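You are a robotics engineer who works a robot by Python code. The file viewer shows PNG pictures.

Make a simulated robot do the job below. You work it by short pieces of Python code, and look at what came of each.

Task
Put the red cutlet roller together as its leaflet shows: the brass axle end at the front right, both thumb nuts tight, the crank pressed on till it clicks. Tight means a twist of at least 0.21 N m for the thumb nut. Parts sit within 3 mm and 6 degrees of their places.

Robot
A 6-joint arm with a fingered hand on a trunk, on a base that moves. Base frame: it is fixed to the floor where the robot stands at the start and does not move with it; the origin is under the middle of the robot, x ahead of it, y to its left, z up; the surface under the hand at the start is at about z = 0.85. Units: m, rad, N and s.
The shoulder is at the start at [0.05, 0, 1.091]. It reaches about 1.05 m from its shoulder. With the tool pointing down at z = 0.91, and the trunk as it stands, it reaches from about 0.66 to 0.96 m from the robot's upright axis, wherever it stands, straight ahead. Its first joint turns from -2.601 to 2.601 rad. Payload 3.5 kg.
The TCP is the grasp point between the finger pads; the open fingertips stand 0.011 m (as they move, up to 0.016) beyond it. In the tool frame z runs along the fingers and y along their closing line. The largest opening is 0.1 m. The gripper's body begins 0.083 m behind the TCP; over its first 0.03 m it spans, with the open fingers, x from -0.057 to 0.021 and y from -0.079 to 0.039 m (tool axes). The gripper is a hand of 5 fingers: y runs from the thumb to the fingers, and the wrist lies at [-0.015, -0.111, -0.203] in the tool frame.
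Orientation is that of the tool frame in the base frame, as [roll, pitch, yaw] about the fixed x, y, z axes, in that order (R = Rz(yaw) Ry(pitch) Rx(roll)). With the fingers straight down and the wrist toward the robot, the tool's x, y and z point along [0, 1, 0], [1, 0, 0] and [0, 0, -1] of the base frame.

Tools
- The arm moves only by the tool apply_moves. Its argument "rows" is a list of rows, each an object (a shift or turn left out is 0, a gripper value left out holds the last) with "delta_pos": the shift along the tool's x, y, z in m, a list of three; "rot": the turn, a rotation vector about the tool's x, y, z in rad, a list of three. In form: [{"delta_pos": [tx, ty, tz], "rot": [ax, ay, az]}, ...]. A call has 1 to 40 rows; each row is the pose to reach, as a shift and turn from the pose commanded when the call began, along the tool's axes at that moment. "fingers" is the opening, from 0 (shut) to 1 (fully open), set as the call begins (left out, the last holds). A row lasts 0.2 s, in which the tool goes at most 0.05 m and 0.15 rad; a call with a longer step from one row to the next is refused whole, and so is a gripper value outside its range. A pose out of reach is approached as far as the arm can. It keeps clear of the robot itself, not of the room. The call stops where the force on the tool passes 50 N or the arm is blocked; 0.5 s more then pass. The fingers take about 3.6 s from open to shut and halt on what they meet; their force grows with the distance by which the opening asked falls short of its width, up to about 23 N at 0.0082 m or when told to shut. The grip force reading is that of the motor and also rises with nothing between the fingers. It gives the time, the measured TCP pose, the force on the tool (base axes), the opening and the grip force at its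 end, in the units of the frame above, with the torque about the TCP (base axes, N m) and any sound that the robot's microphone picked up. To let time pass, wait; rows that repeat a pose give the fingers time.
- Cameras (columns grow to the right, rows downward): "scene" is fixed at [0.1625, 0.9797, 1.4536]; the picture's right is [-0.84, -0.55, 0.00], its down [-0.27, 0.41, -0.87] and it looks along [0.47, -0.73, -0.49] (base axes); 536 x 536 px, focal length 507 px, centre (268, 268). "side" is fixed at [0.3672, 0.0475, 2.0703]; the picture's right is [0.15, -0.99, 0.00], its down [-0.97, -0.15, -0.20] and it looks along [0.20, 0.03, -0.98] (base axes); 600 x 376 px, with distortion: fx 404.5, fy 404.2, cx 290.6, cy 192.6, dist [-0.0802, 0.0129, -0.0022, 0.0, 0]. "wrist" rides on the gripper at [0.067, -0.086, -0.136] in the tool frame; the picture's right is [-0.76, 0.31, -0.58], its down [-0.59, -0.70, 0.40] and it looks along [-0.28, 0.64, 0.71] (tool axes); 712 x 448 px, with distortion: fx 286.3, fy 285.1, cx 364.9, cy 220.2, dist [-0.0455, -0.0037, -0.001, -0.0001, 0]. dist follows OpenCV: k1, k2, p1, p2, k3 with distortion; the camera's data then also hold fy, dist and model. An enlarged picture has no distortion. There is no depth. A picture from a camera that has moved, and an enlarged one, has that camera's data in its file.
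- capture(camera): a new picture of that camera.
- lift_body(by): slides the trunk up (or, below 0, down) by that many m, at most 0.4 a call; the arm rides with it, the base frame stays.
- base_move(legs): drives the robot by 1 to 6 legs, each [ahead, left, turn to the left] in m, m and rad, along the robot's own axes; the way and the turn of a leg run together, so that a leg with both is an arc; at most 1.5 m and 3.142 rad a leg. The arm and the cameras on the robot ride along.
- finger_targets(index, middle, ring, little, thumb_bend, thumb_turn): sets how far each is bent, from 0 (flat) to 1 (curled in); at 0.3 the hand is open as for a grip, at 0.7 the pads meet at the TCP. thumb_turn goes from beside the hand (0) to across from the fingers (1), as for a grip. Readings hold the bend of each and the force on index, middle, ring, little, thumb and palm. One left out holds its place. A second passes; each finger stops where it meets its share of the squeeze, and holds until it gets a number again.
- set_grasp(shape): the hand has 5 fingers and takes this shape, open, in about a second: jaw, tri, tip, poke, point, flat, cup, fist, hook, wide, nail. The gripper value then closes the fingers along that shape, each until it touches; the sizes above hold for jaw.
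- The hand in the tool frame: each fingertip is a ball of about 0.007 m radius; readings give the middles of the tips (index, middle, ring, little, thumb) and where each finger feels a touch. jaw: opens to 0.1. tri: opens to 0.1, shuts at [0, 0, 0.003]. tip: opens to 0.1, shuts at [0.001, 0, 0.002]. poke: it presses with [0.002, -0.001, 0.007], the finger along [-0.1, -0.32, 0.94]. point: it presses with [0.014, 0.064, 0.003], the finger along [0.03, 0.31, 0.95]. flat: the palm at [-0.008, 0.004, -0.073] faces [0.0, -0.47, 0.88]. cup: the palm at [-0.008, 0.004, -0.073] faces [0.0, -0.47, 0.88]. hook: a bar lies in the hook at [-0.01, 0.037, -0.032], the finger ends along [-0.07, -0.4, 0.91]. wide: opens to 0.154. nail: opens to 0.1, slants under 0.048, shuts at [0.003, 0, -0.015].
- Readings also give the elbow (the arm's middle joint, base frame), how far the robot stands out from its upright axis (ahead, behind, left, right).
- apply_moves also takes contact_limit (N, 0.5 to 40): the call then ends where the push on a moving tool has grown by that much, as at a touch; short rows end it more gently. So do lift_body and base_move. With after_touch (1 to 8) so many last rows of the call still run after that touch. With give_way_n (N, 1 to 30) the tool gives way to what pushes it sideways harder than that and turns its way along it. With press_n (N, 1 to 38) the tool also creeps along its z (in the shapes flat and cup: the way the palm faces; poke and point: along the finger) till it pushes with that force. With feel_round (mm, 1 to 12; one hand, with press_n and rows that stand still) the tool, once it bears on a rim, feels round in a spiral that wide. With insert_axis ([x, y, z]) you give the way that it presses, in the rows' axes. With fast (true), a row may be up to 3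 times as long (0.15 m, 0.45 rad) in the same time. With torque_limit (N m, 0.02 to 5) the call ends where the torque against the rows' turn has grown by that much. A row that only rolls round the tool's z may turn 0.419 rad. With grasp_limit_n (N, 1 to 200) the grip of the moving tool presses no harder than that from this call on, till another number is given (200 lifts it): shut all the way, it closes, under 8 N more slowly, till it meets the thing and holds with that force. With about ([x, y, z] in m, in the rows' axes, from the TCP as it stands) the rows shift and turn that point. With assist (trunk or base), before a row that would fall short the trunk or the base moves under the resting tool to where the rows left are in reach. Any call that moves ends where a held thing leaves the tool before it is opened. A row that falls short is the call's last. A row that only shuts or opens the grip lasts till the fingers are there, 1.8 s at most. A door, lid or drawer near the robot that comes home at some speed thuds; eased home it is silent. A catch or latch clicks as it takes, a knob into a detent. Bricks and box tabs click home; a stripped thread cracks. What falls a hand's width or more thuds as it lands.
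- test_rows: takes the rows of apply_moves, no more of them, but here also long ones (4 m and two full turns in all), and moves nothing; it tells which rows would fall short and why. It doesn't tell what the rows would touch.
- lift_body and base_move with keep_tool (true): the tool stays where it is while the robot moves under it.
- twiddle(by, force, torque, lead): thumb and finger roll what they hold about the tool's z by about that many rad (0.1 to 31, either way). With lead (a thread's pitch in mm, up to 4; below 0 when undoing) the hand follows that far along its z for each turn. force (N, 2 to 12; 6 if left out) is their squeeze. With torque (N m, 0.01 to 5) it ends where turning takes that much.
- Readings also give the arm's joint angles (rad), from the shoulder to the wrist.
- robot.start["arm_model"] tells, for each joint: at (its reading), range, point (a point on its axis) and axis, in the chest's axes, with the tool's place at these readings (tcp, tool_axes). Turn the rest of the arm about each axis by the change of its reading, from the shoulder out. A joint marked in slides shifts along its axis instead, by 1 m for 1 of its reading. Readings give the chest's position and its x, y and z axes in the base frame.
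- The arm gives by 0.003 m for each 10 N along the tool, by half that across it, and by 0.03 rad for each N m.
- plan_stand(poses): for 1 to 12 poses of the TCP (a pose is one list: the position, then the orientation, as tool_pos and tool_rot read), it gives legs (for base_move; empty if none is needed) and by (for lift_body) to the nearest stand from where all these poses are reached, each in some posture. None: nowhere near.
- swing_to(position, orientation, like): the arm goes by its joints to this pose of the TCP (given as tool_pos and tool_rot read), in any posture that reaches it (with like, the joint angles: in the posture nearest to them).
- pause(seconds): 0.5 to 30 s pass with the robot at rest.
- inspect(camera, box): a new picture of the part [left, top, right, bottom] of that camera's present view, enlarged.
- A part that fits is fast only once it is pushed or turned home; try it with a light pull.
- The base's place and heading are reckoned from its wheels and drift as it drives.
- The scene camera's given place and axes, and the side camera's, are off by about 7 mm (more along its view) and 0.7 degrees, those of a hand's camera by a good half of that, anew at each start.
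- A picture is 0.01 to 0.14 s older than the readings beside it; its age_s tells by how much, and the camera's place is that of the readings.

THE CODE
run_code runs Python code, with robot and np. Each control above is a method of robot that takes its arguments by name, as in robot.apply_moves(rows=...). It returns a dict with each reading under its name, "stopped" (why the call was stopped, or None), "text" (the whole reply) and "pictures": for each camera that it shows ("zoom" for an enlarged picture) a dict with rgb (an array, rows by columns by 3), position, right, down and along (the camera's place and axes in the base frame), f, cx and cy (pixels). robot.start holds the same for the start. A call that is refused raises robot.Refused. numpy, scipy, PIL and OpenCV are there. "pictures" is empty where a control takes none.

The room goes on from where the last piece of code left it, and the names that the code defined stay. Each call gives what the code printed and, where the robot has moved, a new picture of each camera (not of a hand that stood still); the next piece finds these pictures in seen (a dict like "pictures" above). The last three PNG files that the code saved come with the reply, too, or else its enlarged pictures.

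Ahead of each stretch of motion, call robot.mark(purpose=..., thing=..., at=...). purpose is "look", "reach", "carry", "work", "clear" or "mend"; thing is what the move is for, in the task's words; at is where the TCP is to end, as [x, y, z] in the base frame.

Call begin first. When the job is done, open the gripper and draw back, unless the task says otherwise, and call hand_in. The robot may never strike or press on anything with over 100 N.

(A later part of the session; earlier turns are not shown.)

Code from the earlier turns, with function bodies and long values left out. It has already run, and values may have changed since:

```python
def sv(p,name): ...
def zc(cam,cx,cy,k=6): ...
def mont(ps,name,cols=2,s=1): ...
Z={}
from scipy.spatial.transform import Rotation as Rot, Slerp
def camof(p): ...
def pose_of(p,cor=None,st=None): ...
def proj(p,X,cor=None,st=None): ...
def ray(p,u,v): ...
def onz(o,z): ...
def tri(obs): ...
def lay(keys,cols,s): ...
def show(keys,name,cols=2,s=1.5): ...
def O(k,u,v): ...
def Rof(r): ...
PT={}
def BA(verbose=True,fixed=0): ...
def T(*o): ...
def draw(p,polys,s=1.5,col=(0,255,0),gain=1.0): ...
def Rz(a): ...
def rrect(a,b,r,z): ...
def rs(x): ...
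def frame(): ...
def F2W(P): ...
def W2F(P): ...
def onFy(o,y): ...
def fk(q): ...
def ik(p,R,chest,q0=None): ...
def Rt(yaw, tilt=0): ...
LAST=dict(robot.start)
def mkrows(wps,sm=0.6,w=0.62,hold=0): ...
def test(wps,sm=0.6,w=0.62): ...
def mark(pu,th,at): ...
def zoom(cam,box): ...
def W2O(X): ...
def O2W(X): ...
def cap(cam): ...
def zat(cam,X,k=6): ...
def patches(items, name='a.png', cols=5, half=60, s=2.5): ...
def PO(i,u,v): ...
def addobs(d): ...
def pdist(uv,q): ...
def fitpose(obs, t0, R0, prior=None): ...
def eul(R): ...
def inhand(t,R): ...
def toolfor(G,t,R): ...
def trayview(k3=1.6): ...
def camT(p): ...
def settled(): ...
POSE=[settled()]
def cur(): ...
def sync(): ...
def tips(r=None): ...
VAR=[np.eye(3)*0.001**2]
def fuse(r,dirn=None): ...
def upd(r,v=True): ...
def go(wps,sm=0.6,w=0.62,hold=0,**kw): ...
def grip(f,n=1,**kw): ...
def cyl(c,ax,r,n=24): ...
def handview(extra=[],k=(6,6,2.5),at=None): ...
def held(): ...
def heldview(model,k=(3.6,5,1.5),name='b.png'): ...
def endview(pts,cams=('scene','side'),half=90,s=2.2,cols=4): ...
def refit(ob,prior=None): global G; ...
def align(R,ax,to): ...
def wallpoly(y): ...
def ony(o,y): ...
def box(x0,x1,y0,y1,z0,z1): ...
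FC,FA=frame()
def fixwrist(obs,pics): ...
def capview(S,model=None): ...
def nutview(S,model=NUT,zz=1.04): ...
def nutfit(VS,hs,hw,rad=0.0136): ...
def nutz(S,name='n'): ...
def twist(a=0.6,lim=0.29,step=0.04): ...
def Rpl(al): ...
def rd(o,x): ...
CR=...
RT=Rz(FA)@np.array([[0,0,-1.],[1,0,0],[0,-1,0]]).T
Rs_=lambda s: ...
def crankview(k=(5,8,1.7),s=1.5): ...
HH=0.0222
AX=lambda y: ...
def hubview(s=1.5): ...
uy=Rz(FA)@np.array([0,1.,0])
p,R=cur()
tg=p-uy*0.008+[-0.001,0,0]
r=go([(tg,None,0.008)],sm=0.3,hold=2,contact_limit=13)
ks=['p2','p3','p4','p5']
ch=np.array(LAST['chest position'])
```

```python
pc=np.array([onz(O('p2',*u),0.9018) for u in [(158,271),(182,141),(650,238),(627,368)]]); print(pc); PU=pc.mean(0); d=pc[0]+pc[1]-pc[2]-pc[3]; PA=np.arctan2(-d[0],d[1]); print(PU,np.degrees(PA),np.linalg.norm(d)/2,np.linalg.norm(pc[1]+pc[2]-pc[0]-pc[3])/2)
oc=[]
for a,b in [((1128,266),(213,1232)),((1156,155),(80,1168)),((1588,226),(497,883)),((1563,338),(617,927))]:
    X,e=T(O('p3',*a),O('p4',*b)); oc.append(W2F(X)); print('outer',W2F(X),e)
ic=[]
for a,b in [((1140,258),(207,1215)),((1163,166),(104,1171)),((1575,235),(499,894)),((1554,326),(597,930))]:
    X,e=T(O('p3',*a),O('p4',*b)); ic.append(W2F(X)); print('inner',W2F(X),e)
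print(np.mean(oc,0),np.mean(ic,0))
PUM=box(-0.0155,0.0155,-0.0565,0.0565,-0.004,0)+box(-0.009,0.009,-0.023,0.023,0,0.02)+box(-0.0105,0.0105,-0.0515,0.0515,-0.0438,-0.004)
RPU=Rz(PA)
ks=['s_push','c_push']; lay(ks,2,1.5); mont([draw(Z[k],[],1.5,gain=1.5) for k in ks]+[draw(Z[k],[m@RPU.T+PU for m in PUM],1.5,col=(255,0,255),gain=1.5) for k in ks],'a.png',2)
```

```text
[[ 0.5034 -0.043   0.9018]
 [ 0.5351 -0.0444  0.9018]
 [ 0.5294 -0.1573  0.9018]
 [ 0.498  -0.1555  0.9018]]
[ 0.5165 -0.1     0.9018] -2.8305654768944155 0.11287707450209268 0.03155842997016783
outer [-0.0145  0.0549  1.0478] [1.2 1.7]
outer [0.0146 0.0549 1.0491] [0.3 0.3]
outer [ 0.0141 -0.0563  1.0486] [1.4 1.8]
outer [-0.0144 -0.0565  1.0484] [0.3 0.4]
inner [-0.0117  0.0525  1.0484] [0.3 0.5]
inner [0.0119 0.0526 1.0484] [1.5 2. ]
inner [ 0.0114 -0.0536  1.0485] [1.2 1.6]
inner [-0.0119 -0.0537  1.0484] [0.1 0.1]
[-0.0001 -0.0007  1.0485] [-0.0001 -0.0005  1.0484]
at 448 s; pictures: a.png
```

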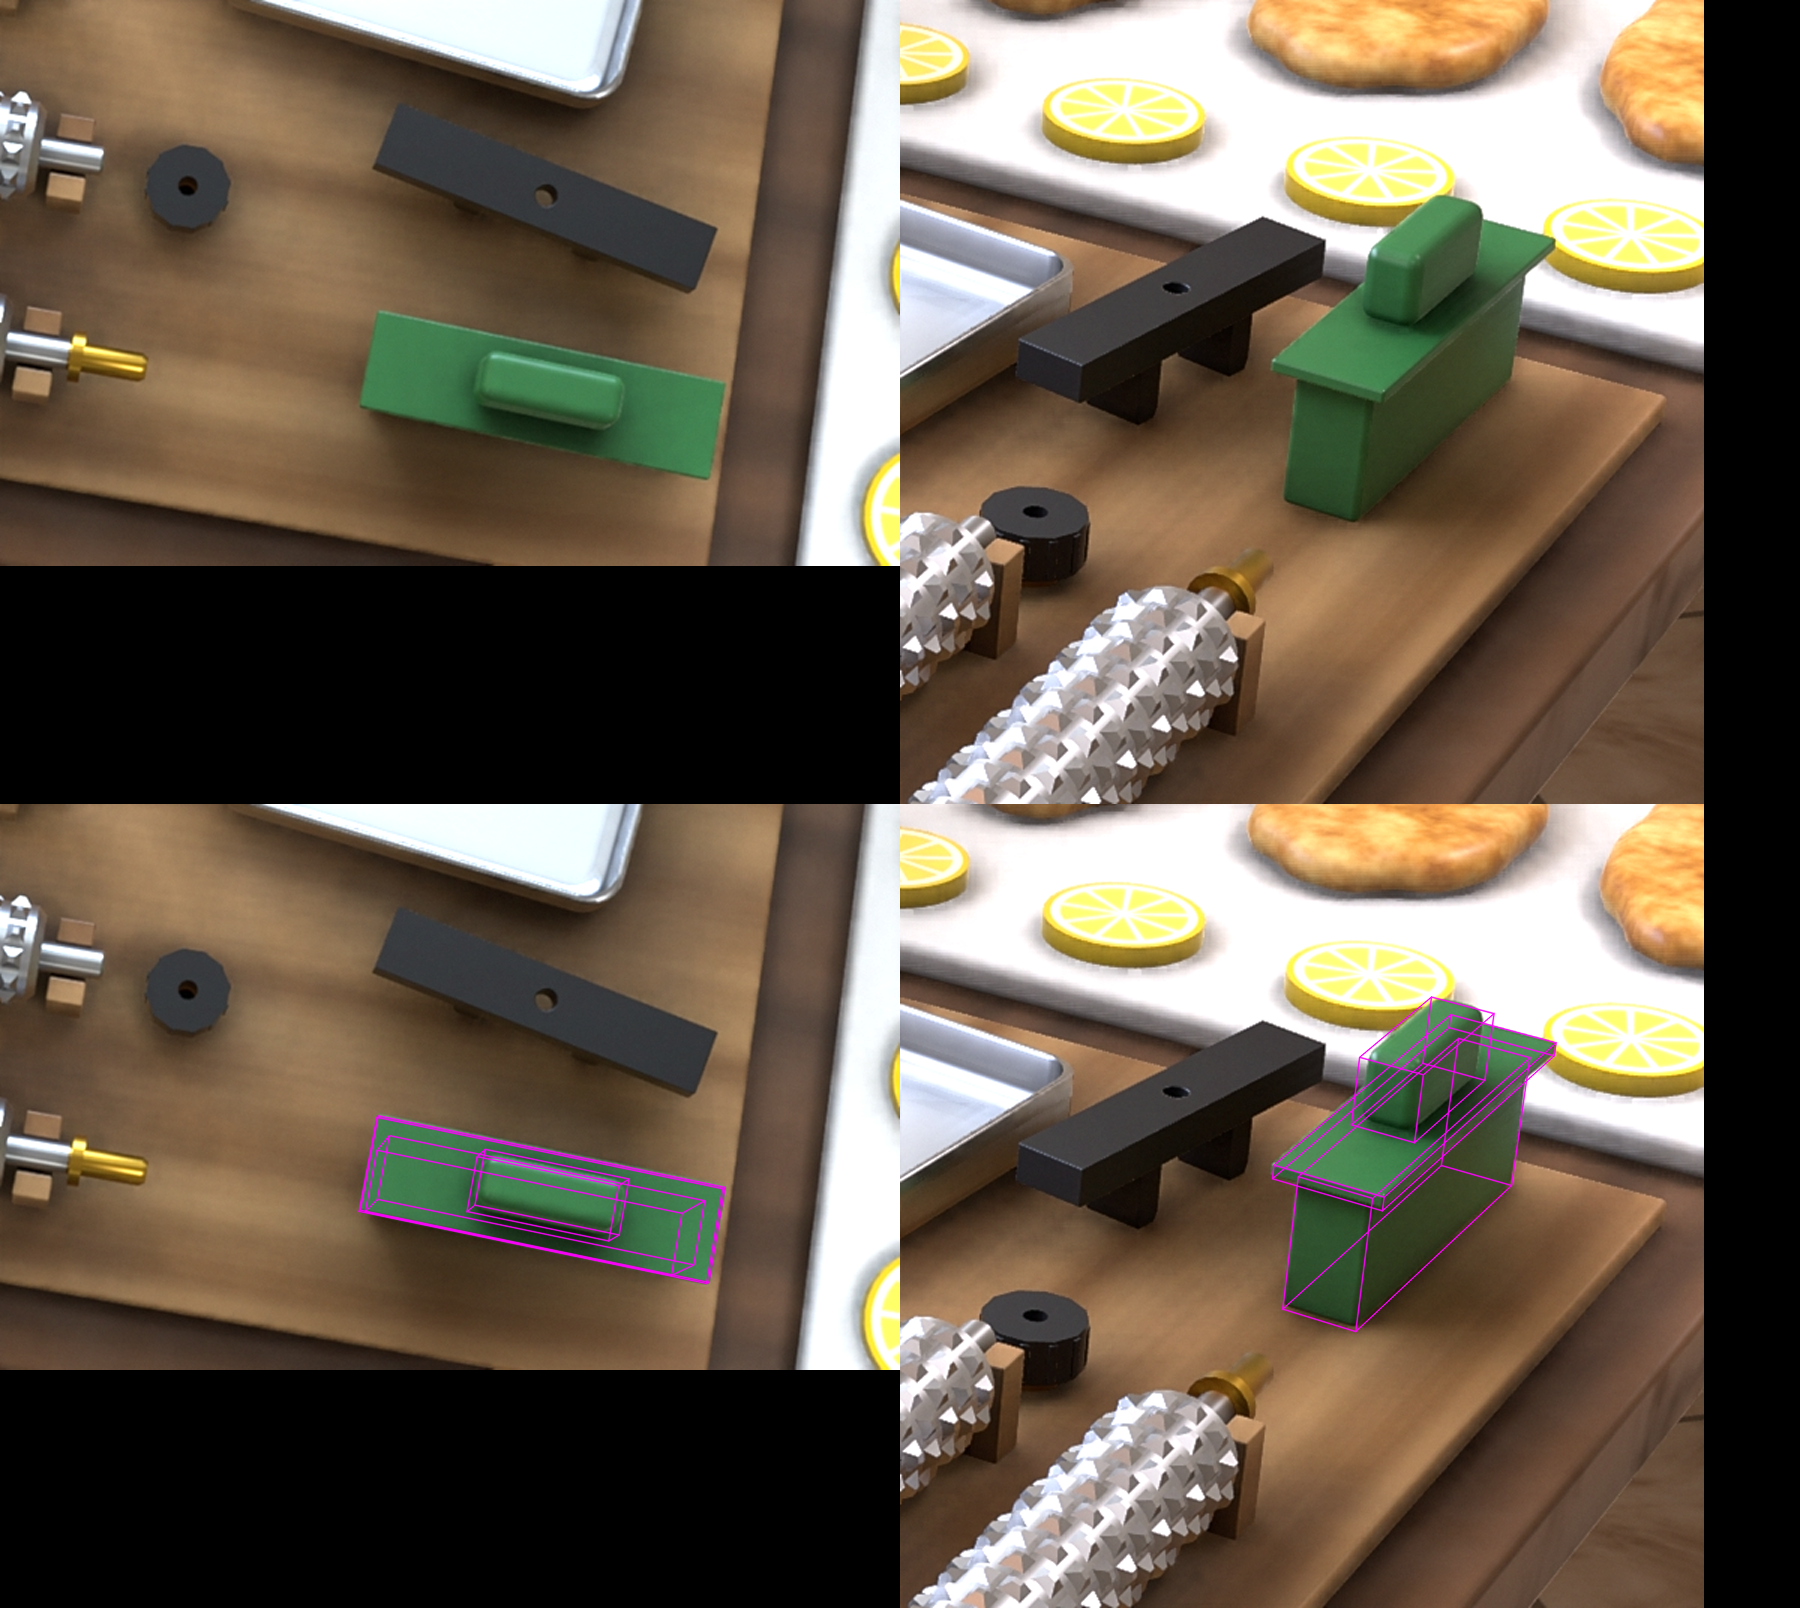

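```python
PUM=box(-0.0157,0.0157,-0.0565,0.0565,-0.003,0)+box(-0.0105,0.0105,-0.0515,0.0515,-0.0438,-0.003)
p,R=cur(); Rp=Rt(np.degrees(PA),0); rv=Rot.from_matrix(R.T@Rp).as_rotvec(); print(np.degrees(np.linalg.norm(rv)))
Rs_=lambda s,R=R,rv=rv:R@Rot.from_rotvec(rv*s).as_matrix()
w1=[(p+[0,-0.03,0.001],None,0.06),(p+[0.004,-0.075,0.022],Rs_(0.08),0.14)]
w2=[((0.575,0.19,1.01),Rs_(0.42),0.2),((0.555,0.03,1.01),Rs_(0.78),0.2),(PU+[0.003,0.008,0.08],Rp,0.2),(PU+[0,0,0.045],Rp,0.07)]
rows=mkrows(w1+w2); q=np.array(LAST['joint angles'])
pts=dict(cam=[0.067,-0.086,-0.136],wr=[-0.015,-0.111,-0.203],kn=[-0.058,0.04,-0.08],pip=[-0.01,0.056,-0.04])
for i,w in enumerate(rows):
    pp=p+R@w['delta_pos']; RR=R@Rot.from_rotvec(w['rot']).as_matrix(); q=ik(pp,RR,ch,q)
    if i%3==0: print(i,q.round(3),*[(pp+RR@np.array(v)).round(3) for v in pts.values()])
test(w1+w2+[(PU+[0,0,0.0135],Rp,0.07)])
```

```text
123.63332633359855
0 [-0.224  1.473 -0.     0.141  0.921 -1.401  1.763] [0.629 0.263 1.05 ] [0.549 0.199 1.088] [0.488 0.321 0.943] [0.534 0.359 0.919]
3 [-0.178  1.479  0.     0.136  0.911 -1.443  1.729] [0.63  0.235 1.055] [0.551 0.17  1.093] [0.489 0.29  0.946] [0.535 0.329 0.922]
6 [-0.101  1.561 -0.     0.144  0.741 -1.577  1.529] [0.641 0.196 1.107] [0.568 0.124 1.143] [0.515 0.211 0.971] [0.558 0.254 0.949]
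9 [-0.048  1.626 -0.     0.153  0.528 -1.636  1.236] [0.642 0.172 1.148] [0.578 0.092 1.184] [0.549 0.135 0.991] [0.586 0.182 0.969]
12 [-0.002  1.676 -0.     0.146  0.333 -1.613  0.921] [0.624 0.148 1.175] [0.569 0.062 1.215] [0.576 0.064 1.016] [0.608 0.115 0.991]
15 [ 0.059  1.705  0.     0.115  0.182 -1.509  0.587] [0.58  0.115 1.183] [0.535 0.027 1.229] [ 0.586 -0.003  1.039] [0.613 0.048 1.01 ]
18 [ 0.142  1.712 -0.     0.074  0.103 -1.335  0.236] [0.525 0.071 1.172] [ 0.49  -0.016  1.227] [ 0.587 -0.065  1.06 ] [ 0.609 -0.014  1.027]
21 [ 0.291  1.662 -0.     0.022  0.158 -1.092 -0.201] [0.455 0.    1.131] [ 0.425 -0.082  1.195] [ 0.564 -0.134  1.062] [ 0.583 -0.086  1.023]
24 [ 0.354  1.586  0.     0.009  0.221 -0.973 -0.371] [ 0.434 -0.027  1.09 ] [ 0.405 -0.108  1.157] [ 0.554 -0.158  1.034] [ 0.573 -0.111  0.994]
29 every row is in reach
fingertips at the last pose, as now bent (base frame): [[0.528, -0.091, 0.912], [0.53, -0.107, 0.912], [0.497, -0.122, 0.97], [0.498, -0.131, 0.978], [0.5, -0.096, 0.913]]
at 448 s; pictures: scene, wrist, side
```

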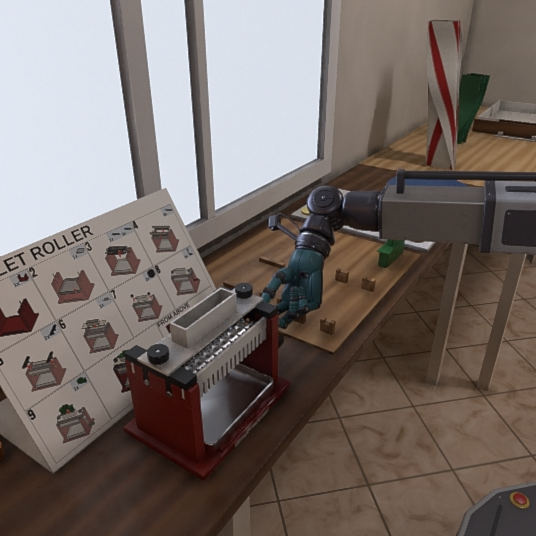

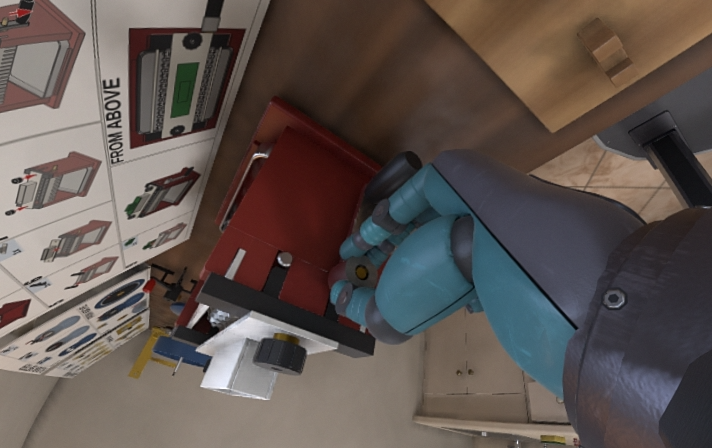

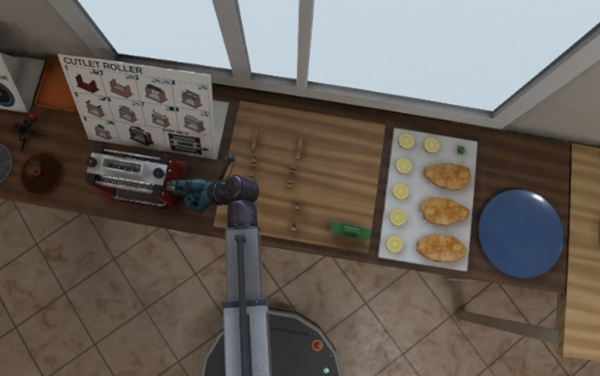

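```python
mark('clear','crank',w1[-1][0])
r=go([(p+[-0.0015,0.002,0.0025],None,0.004)],sm=0.3,fingers=0.37); print(r['fingertips'])
if r['grasp_force']<1 and np.linalg.norm(r['force'])<2.5:
    w1[0]=(p+[-0.0015,-0.03,0.003],None,0.06)
    r=go(w1)
    tC=AX(-0.1104-HH)
    Z['k1']=zat('scene',tC+[0,-0.01,-0.035],6); Z['k2']=zat('side',tC+[0,0,-0.02],8); Z['k3']=zat('wrist',tC+[0,0,-0.03],2)
    ks=['k2','k3','k1']; lay(ks,2,1.35); mont([draw(Z[k],[m@RT.T+tC for m in CR[:4]],1.35,gain=1.6) for k in ks],'a.png',2)
```

```text
t 451.1 stop None pos [0.5533, 0.4035, 0.9735] F [0.0, -0.3, -0.3] T [-0.03, 0.03, 0.0] open 0.0382 gf 0.0 [0.0, 0.1, 0.0, 0.1, 0.1, 0.0]
   est [0.5521 0.4026 0.9747] meas-est mm [ 1.2  0.9 -1.2] rot [ 0.0025 -0.0002  0.0008]
[[0.0092, 0.0256, 0.0043], [-0.0081, 0.0243, 0.0044], [-0.0231, -0.0156, -0.0409], [-0.033, -0.0162, -0.0492], [-0.0008, -0.025, 0.0033]]
t 453.0 stop None pos [0.5567, 0.3254, 0.9941] F [0.2, 0.0, 0.1] T [-0.01, -0.02, 0.02] open 0.0382 gf 0.0 [0.0, 0.1, 0.0, 0.0, 0.1, 0.0]
   est [0.5572 0.3254 0.9944] meas-est mm [-0.5  0.  -0.3] rot [-0.0028 -0.0009  0.0024]
at 453 s; pictures: scene, wrist, side, a.png
```

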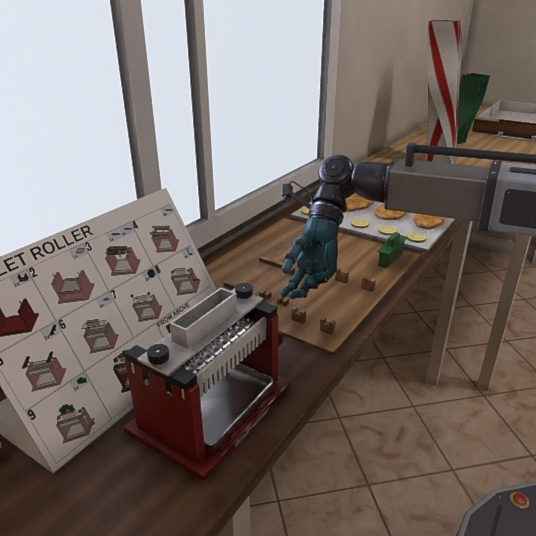

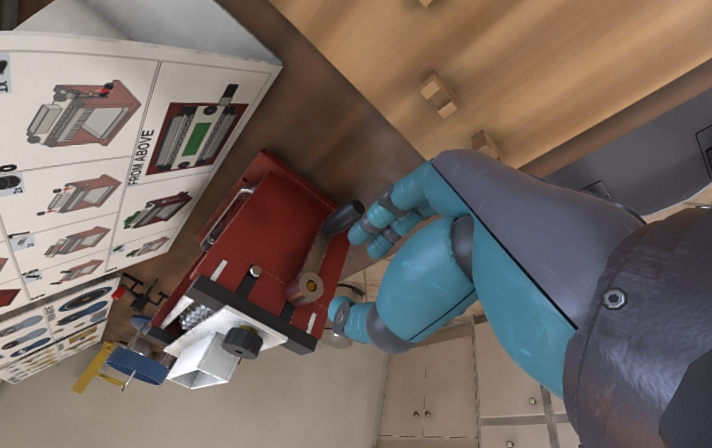

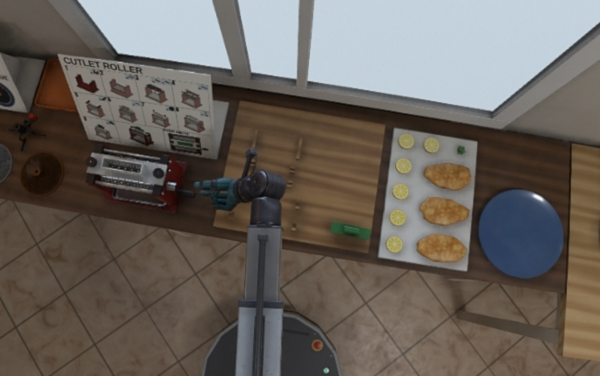

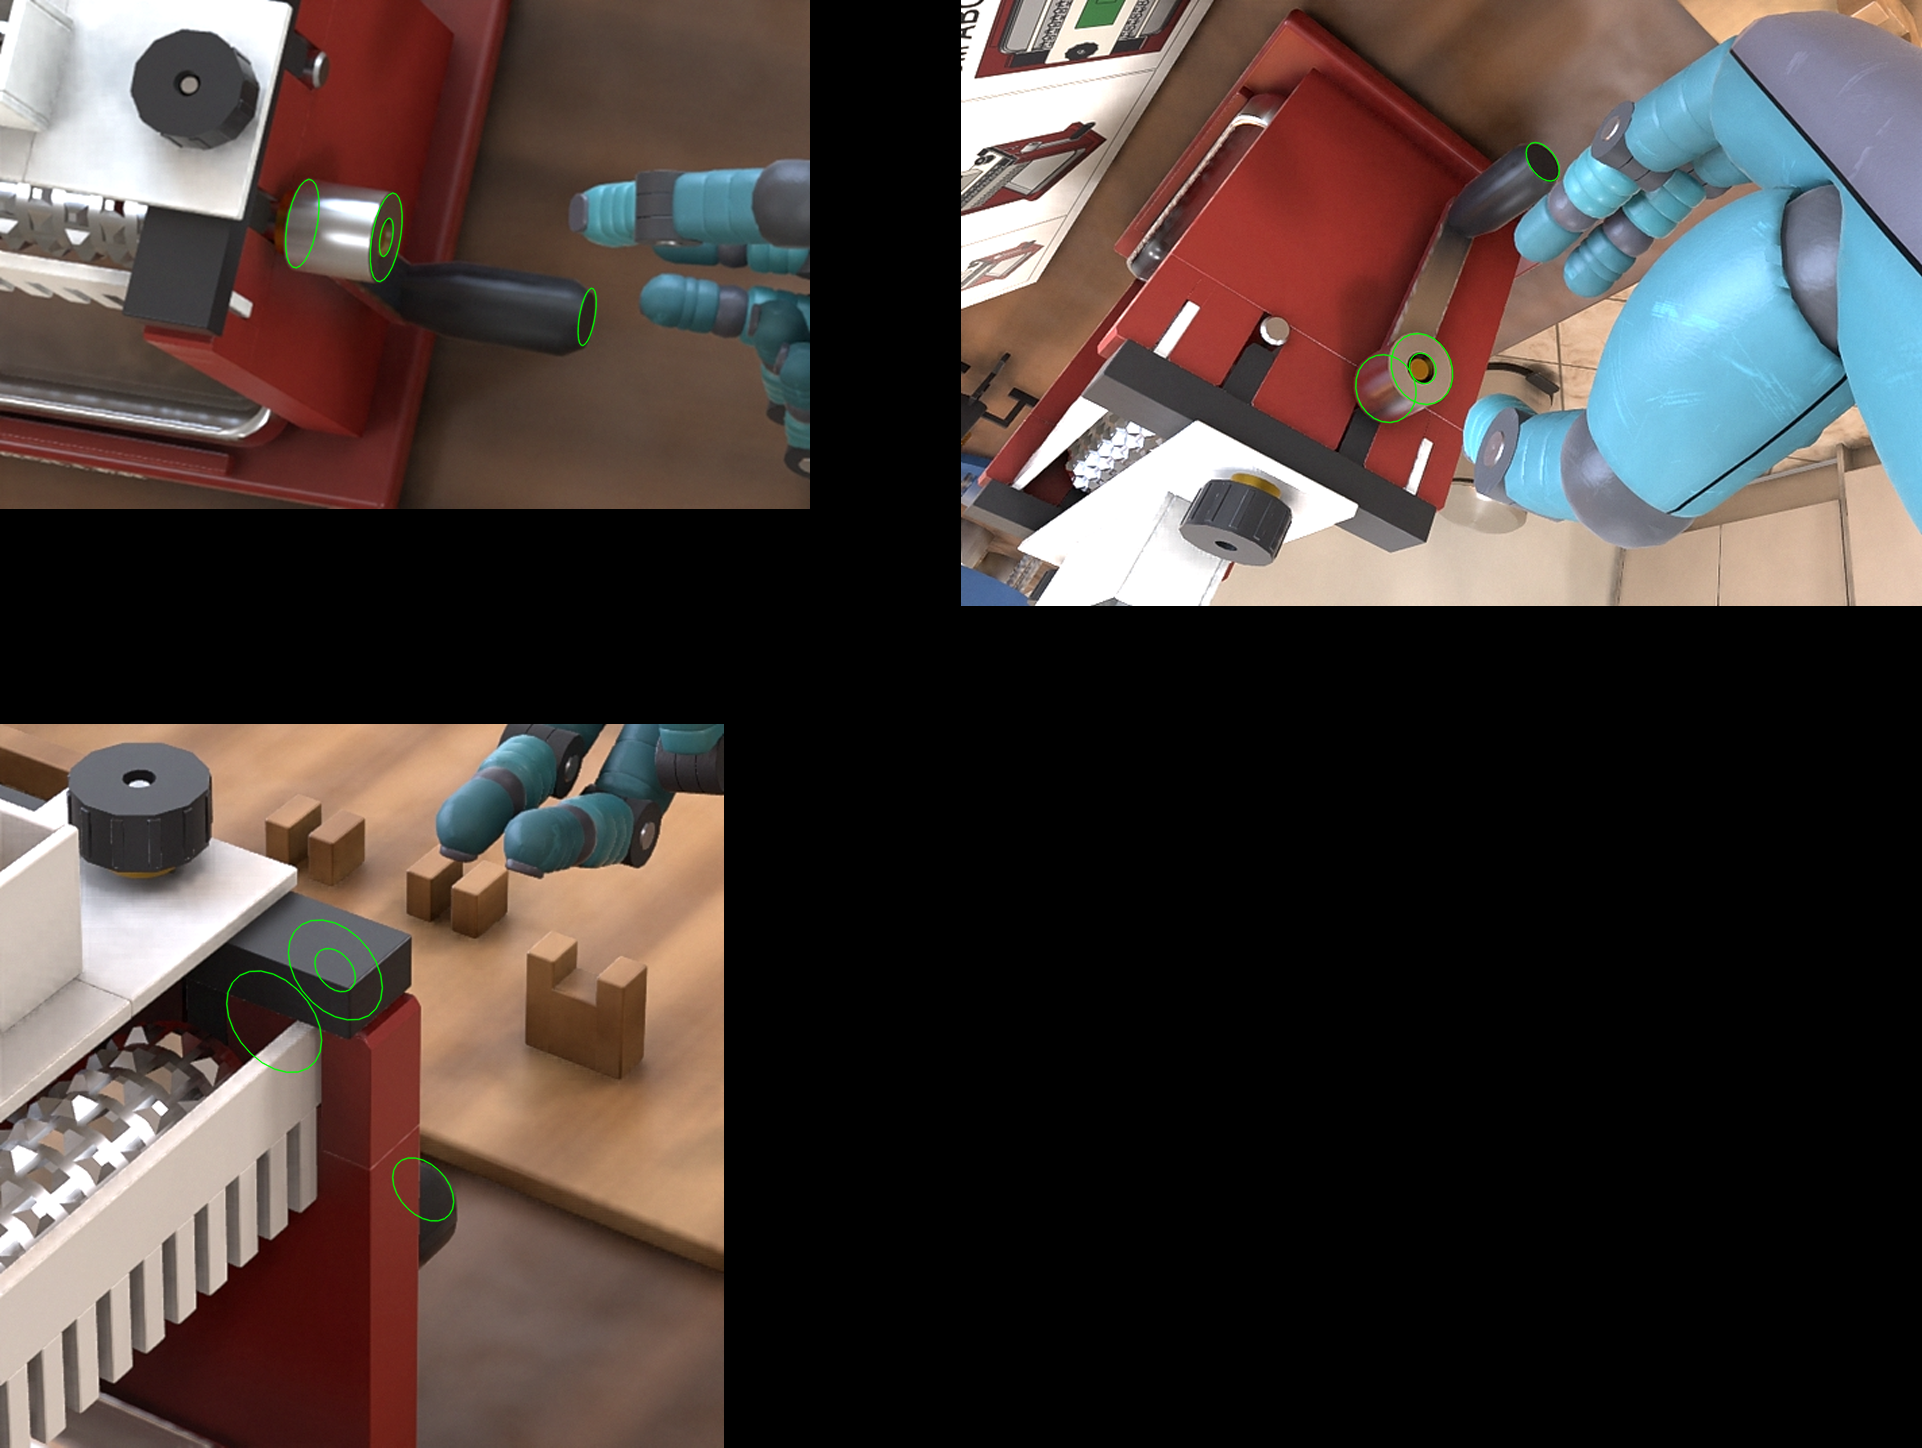

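```python
mark('reach','pusher',PU+[0,0,0.0135])
w2[-1]=(PU+[0,0,0.04],Rp,0.07)
r=go(w2,fingers=0.32); print(r['fingertips'],r['joint angles'])
handview([m@RPU.T+PU for m in PUM[:2]],k=(6,6,2))
```

```text
t 458.5 stop None pos [0.5163, -0.0992, 0.9442] F [0.4, 0.1, 0.3] T [-0.01, 0.02, 0.02] open 0.0321 gf 0.0 [0.0, 0.0, 0.1, 0.0, 0.1, 0.1]
   est [ 0.5164 -0.0999  0.9422] meas-est mm [-0.1  0.7  2. ] rot [ 0.0016 -0.004  -0.0016]
[[0.0092, 0.0232, 0.0048], [-0.0074, 0.0232, 0.0045], [-0.0226, -0.0166, -0.0415], [-0.0328, -0.0162, -0.048], [0.0, -0.0235, 0.0023]] [0.351, 1.562, 0.0, 0.009, 0.218, -0.949, -0.375]
at 459 s; pictures: scene, wrist, side, b.png
```

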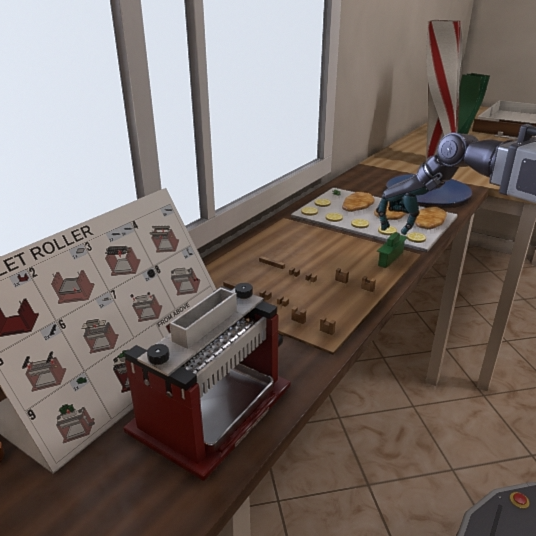

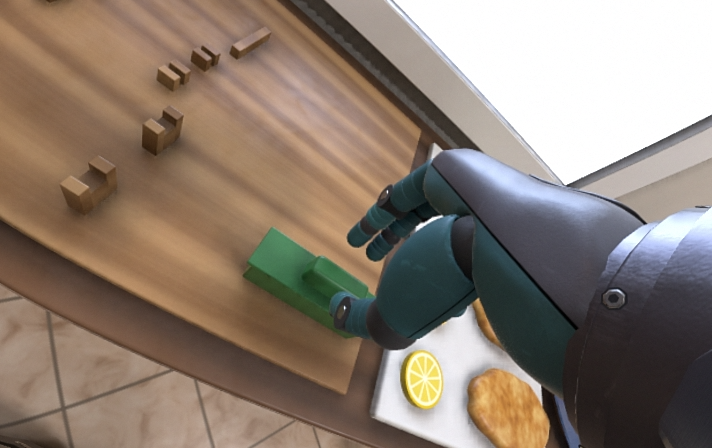

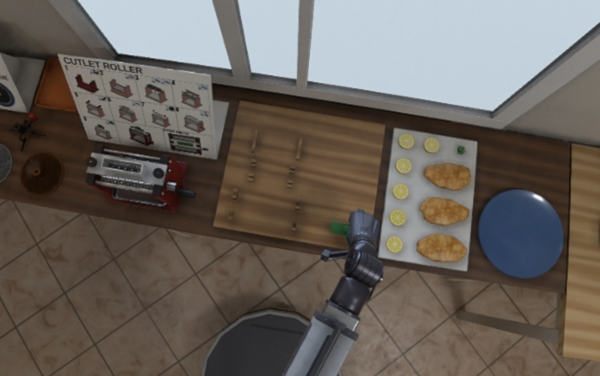

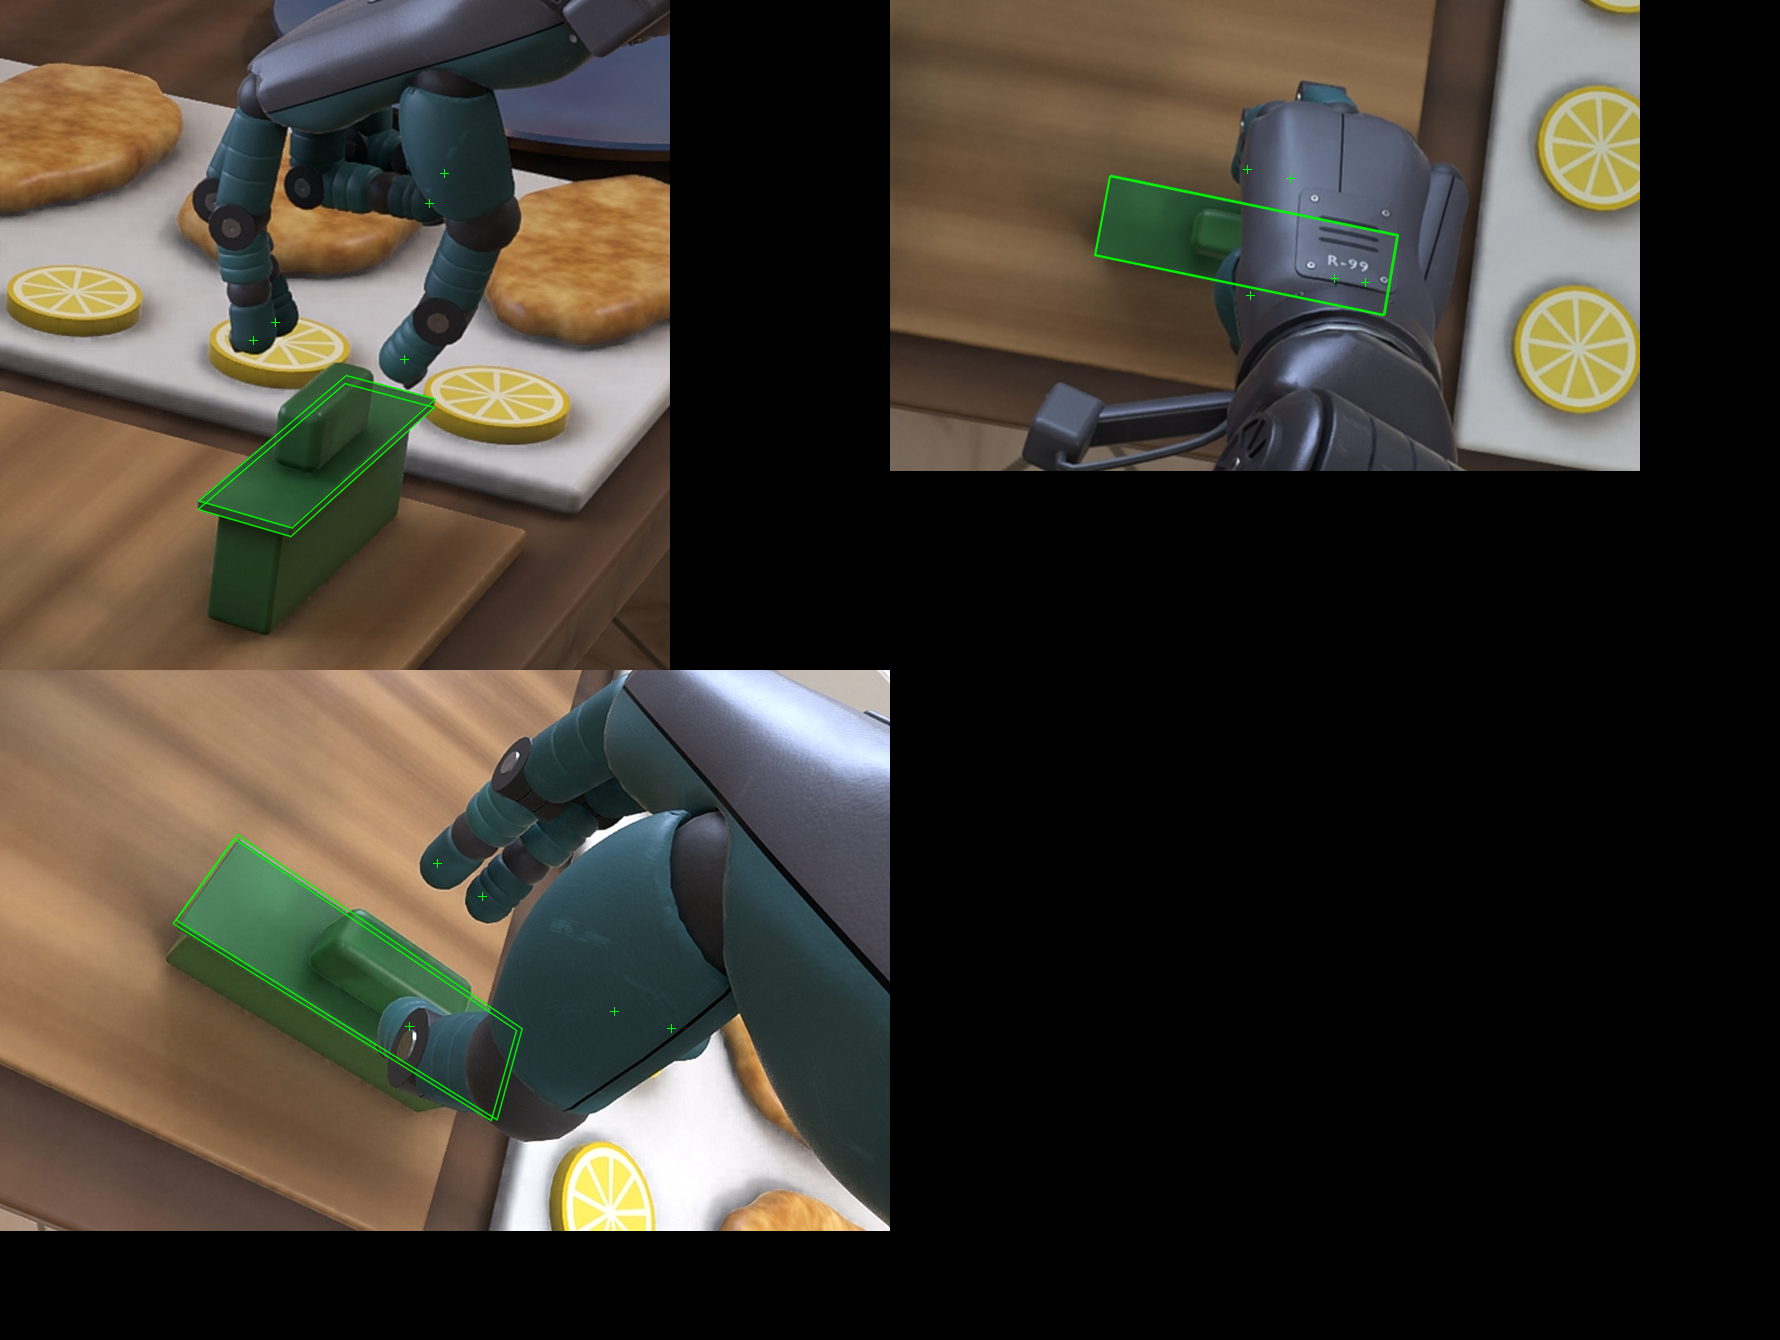

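```python
p,R=cur(); ps,_=settled(); print(ps); POSE[0]=(np.r_[p[:2],(0.9442+ps[2]+0.9422)/3],R); VAR[0]=np.eye(3)*0.0008**2
tg=PU+[0.0006,0,0.0135]
r=go([(tg,None,0.04)],sm=0.4,contact_limit=4)
r=grip(0.0,grasp_limit_n=11); print(r['fingertips'])
G=inhand(PU,RPU); print(G[0])
handview([m@RPU.T+PU for m in PUM[:2]+PUM[6:7]],k=(6,6,2))
```

```text
[ 0.5158 -0.1016  0.9431]
t 460.2 stop None pos [0.5166, -0.1009, 0.9144] F [-0.7, -0.4, -0.6] T [-0.01, -0.03, -0.01] open 0.0321 gf 0.0 [0.1, 0.1, 0.0, 0.1, 0.1, 0.0]
   est [ 0.5169 -0.1003  0.915 ] meas-est mm [-0.3 -0.6 -0.6] rot [ 0.0014 -0.0034 -0.0014]
t 462.1 stop None pos [0.5165, -0.1009, 0.9145] F [-0.2, 0.2, 0.0] T [-0.05, -0.04, -0.05] open 0.0115 gf 11.4 [4.7, 5.5, 0.0, 0.0, 10.4, 0.0]
   + mean force : [-0.16, 0.23, 0.12]
   + touch : [[0.0095, 0.008, 0.0028], [-0.008, 0.0079, 0.0036], None, None, [0.0011, -0.0082, 0.0031]]
   est [ 0.5168 -0.1005  0.9149] meas-est mm [-0.3 -0.4 -0.4] rot [ 0.0011 -0.0029 -0.0012]
[[0.0089, 0.0131, 0.0025], [-0.0088, 0.0123, 0.0039], [-0.0227, -0.0179, -0.0457], [-0.0313, -0.0178, -0.0559], [0.0009, -0.0144, 0.0026]]
[ 0.0004 -0.0004  0.0131]
at 462 s; pictures: scene, wrist, side, b.png
```

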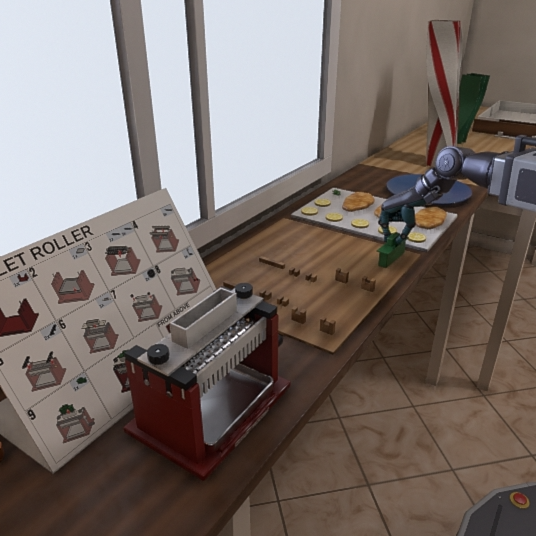

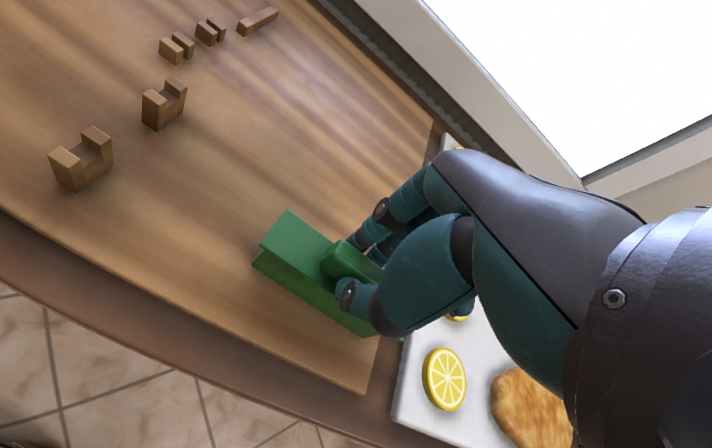

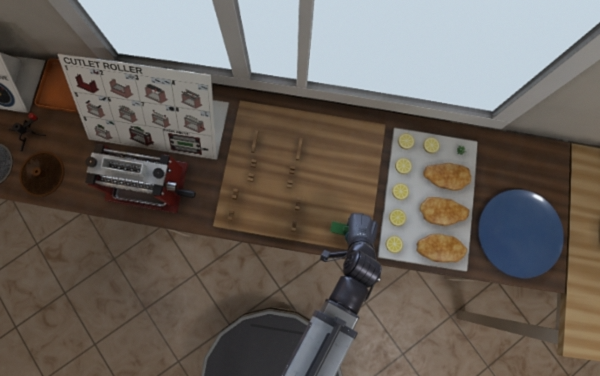

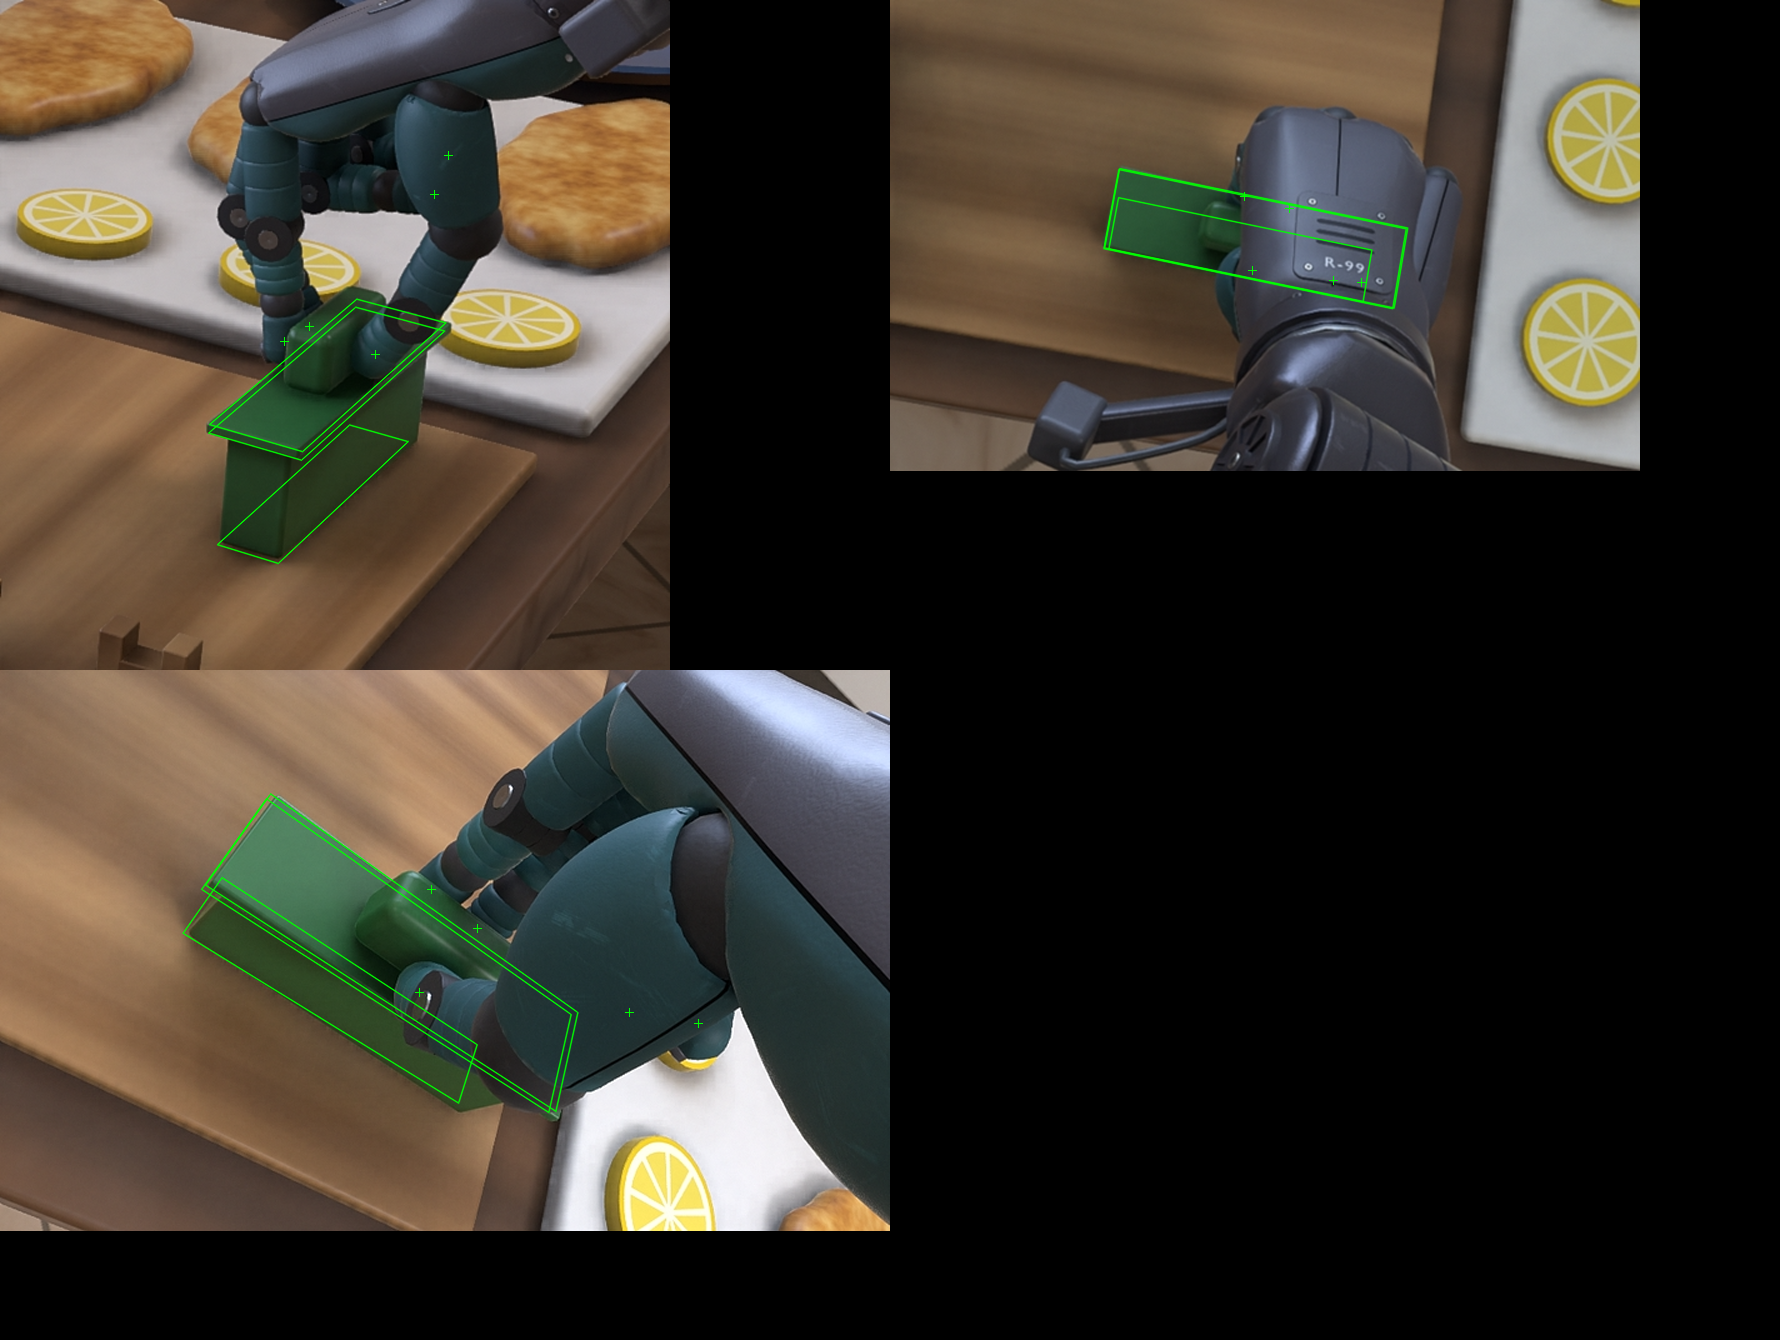

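```python
MO=F2W([-0.0001,-0.0005,1.0485]); RF=Rz(FA)
ph,Rh=toolfor(G,MO+[0,0,0.0438+0.009],RF); p,R=cur()
mark('carry','pusher',toolfor(G,MO+[0,0,0.003],RF)[0])
r=go([(p+[0.002,0,0.03],None,0.08),((0.548,-0.04,1.01),None,0.18),((0.57,0.30,1.13),Rh,0.22),(ph+[0,0,0.02],Rh,0.2),(ph,Rh,0.05)]); print(r['fingertips'])
def pushview():
    t,R=held(); Z['k1']=zat('scene',(t+MO)/2,5.5); Z['k2']=zat('side',(t+MO)/2,8); Z['k3']=zat('wrist',(t+MO)/2+[0,0.012,0],2.6)
    ks=['k2','k3','k1']; lay(ks,2,1.38); mont([draw(Z[k],[],1.38,gain=1.5) for k in ks]+[draw(Z['k1'],[m@R.T+t for m in PUM],1.38,col=(255,0,255),gain=1.5)],'a.png',2)
pushview()
```

```text
t 468.0 stop None pos [0.5735, 0.5297, 1.1167] F [-0.4, 0.0, -0.1] T [-0.01, 0.01, 0.0] open 0.0128 gf 10.6 [3.7, 6.7, 0.0, 0.0, 10.3, 0.0]
   + touch : [[0.0081, 0.0064, 0.0027], [-0.0077, 0.006, 0.0029], None, None, [0.0003, -0.0097, 0.0034]]
   est [0.5732 0.5298 1.1149] meas-est mm [ 0.3 -0.1  1.8] rot [ 0.001  -0.0015  0.0027]
[[0.0081, 0.012, 0.0037], [-0.008, 0.011, 0.0035], [-0.0232, -0.0199, -0.0549], [-0.0325, -0.017, -0.0619], [0.0002, -0.0148, 0.0028]]
at 468 s; pictures: scene, wrist, side, a.png
```

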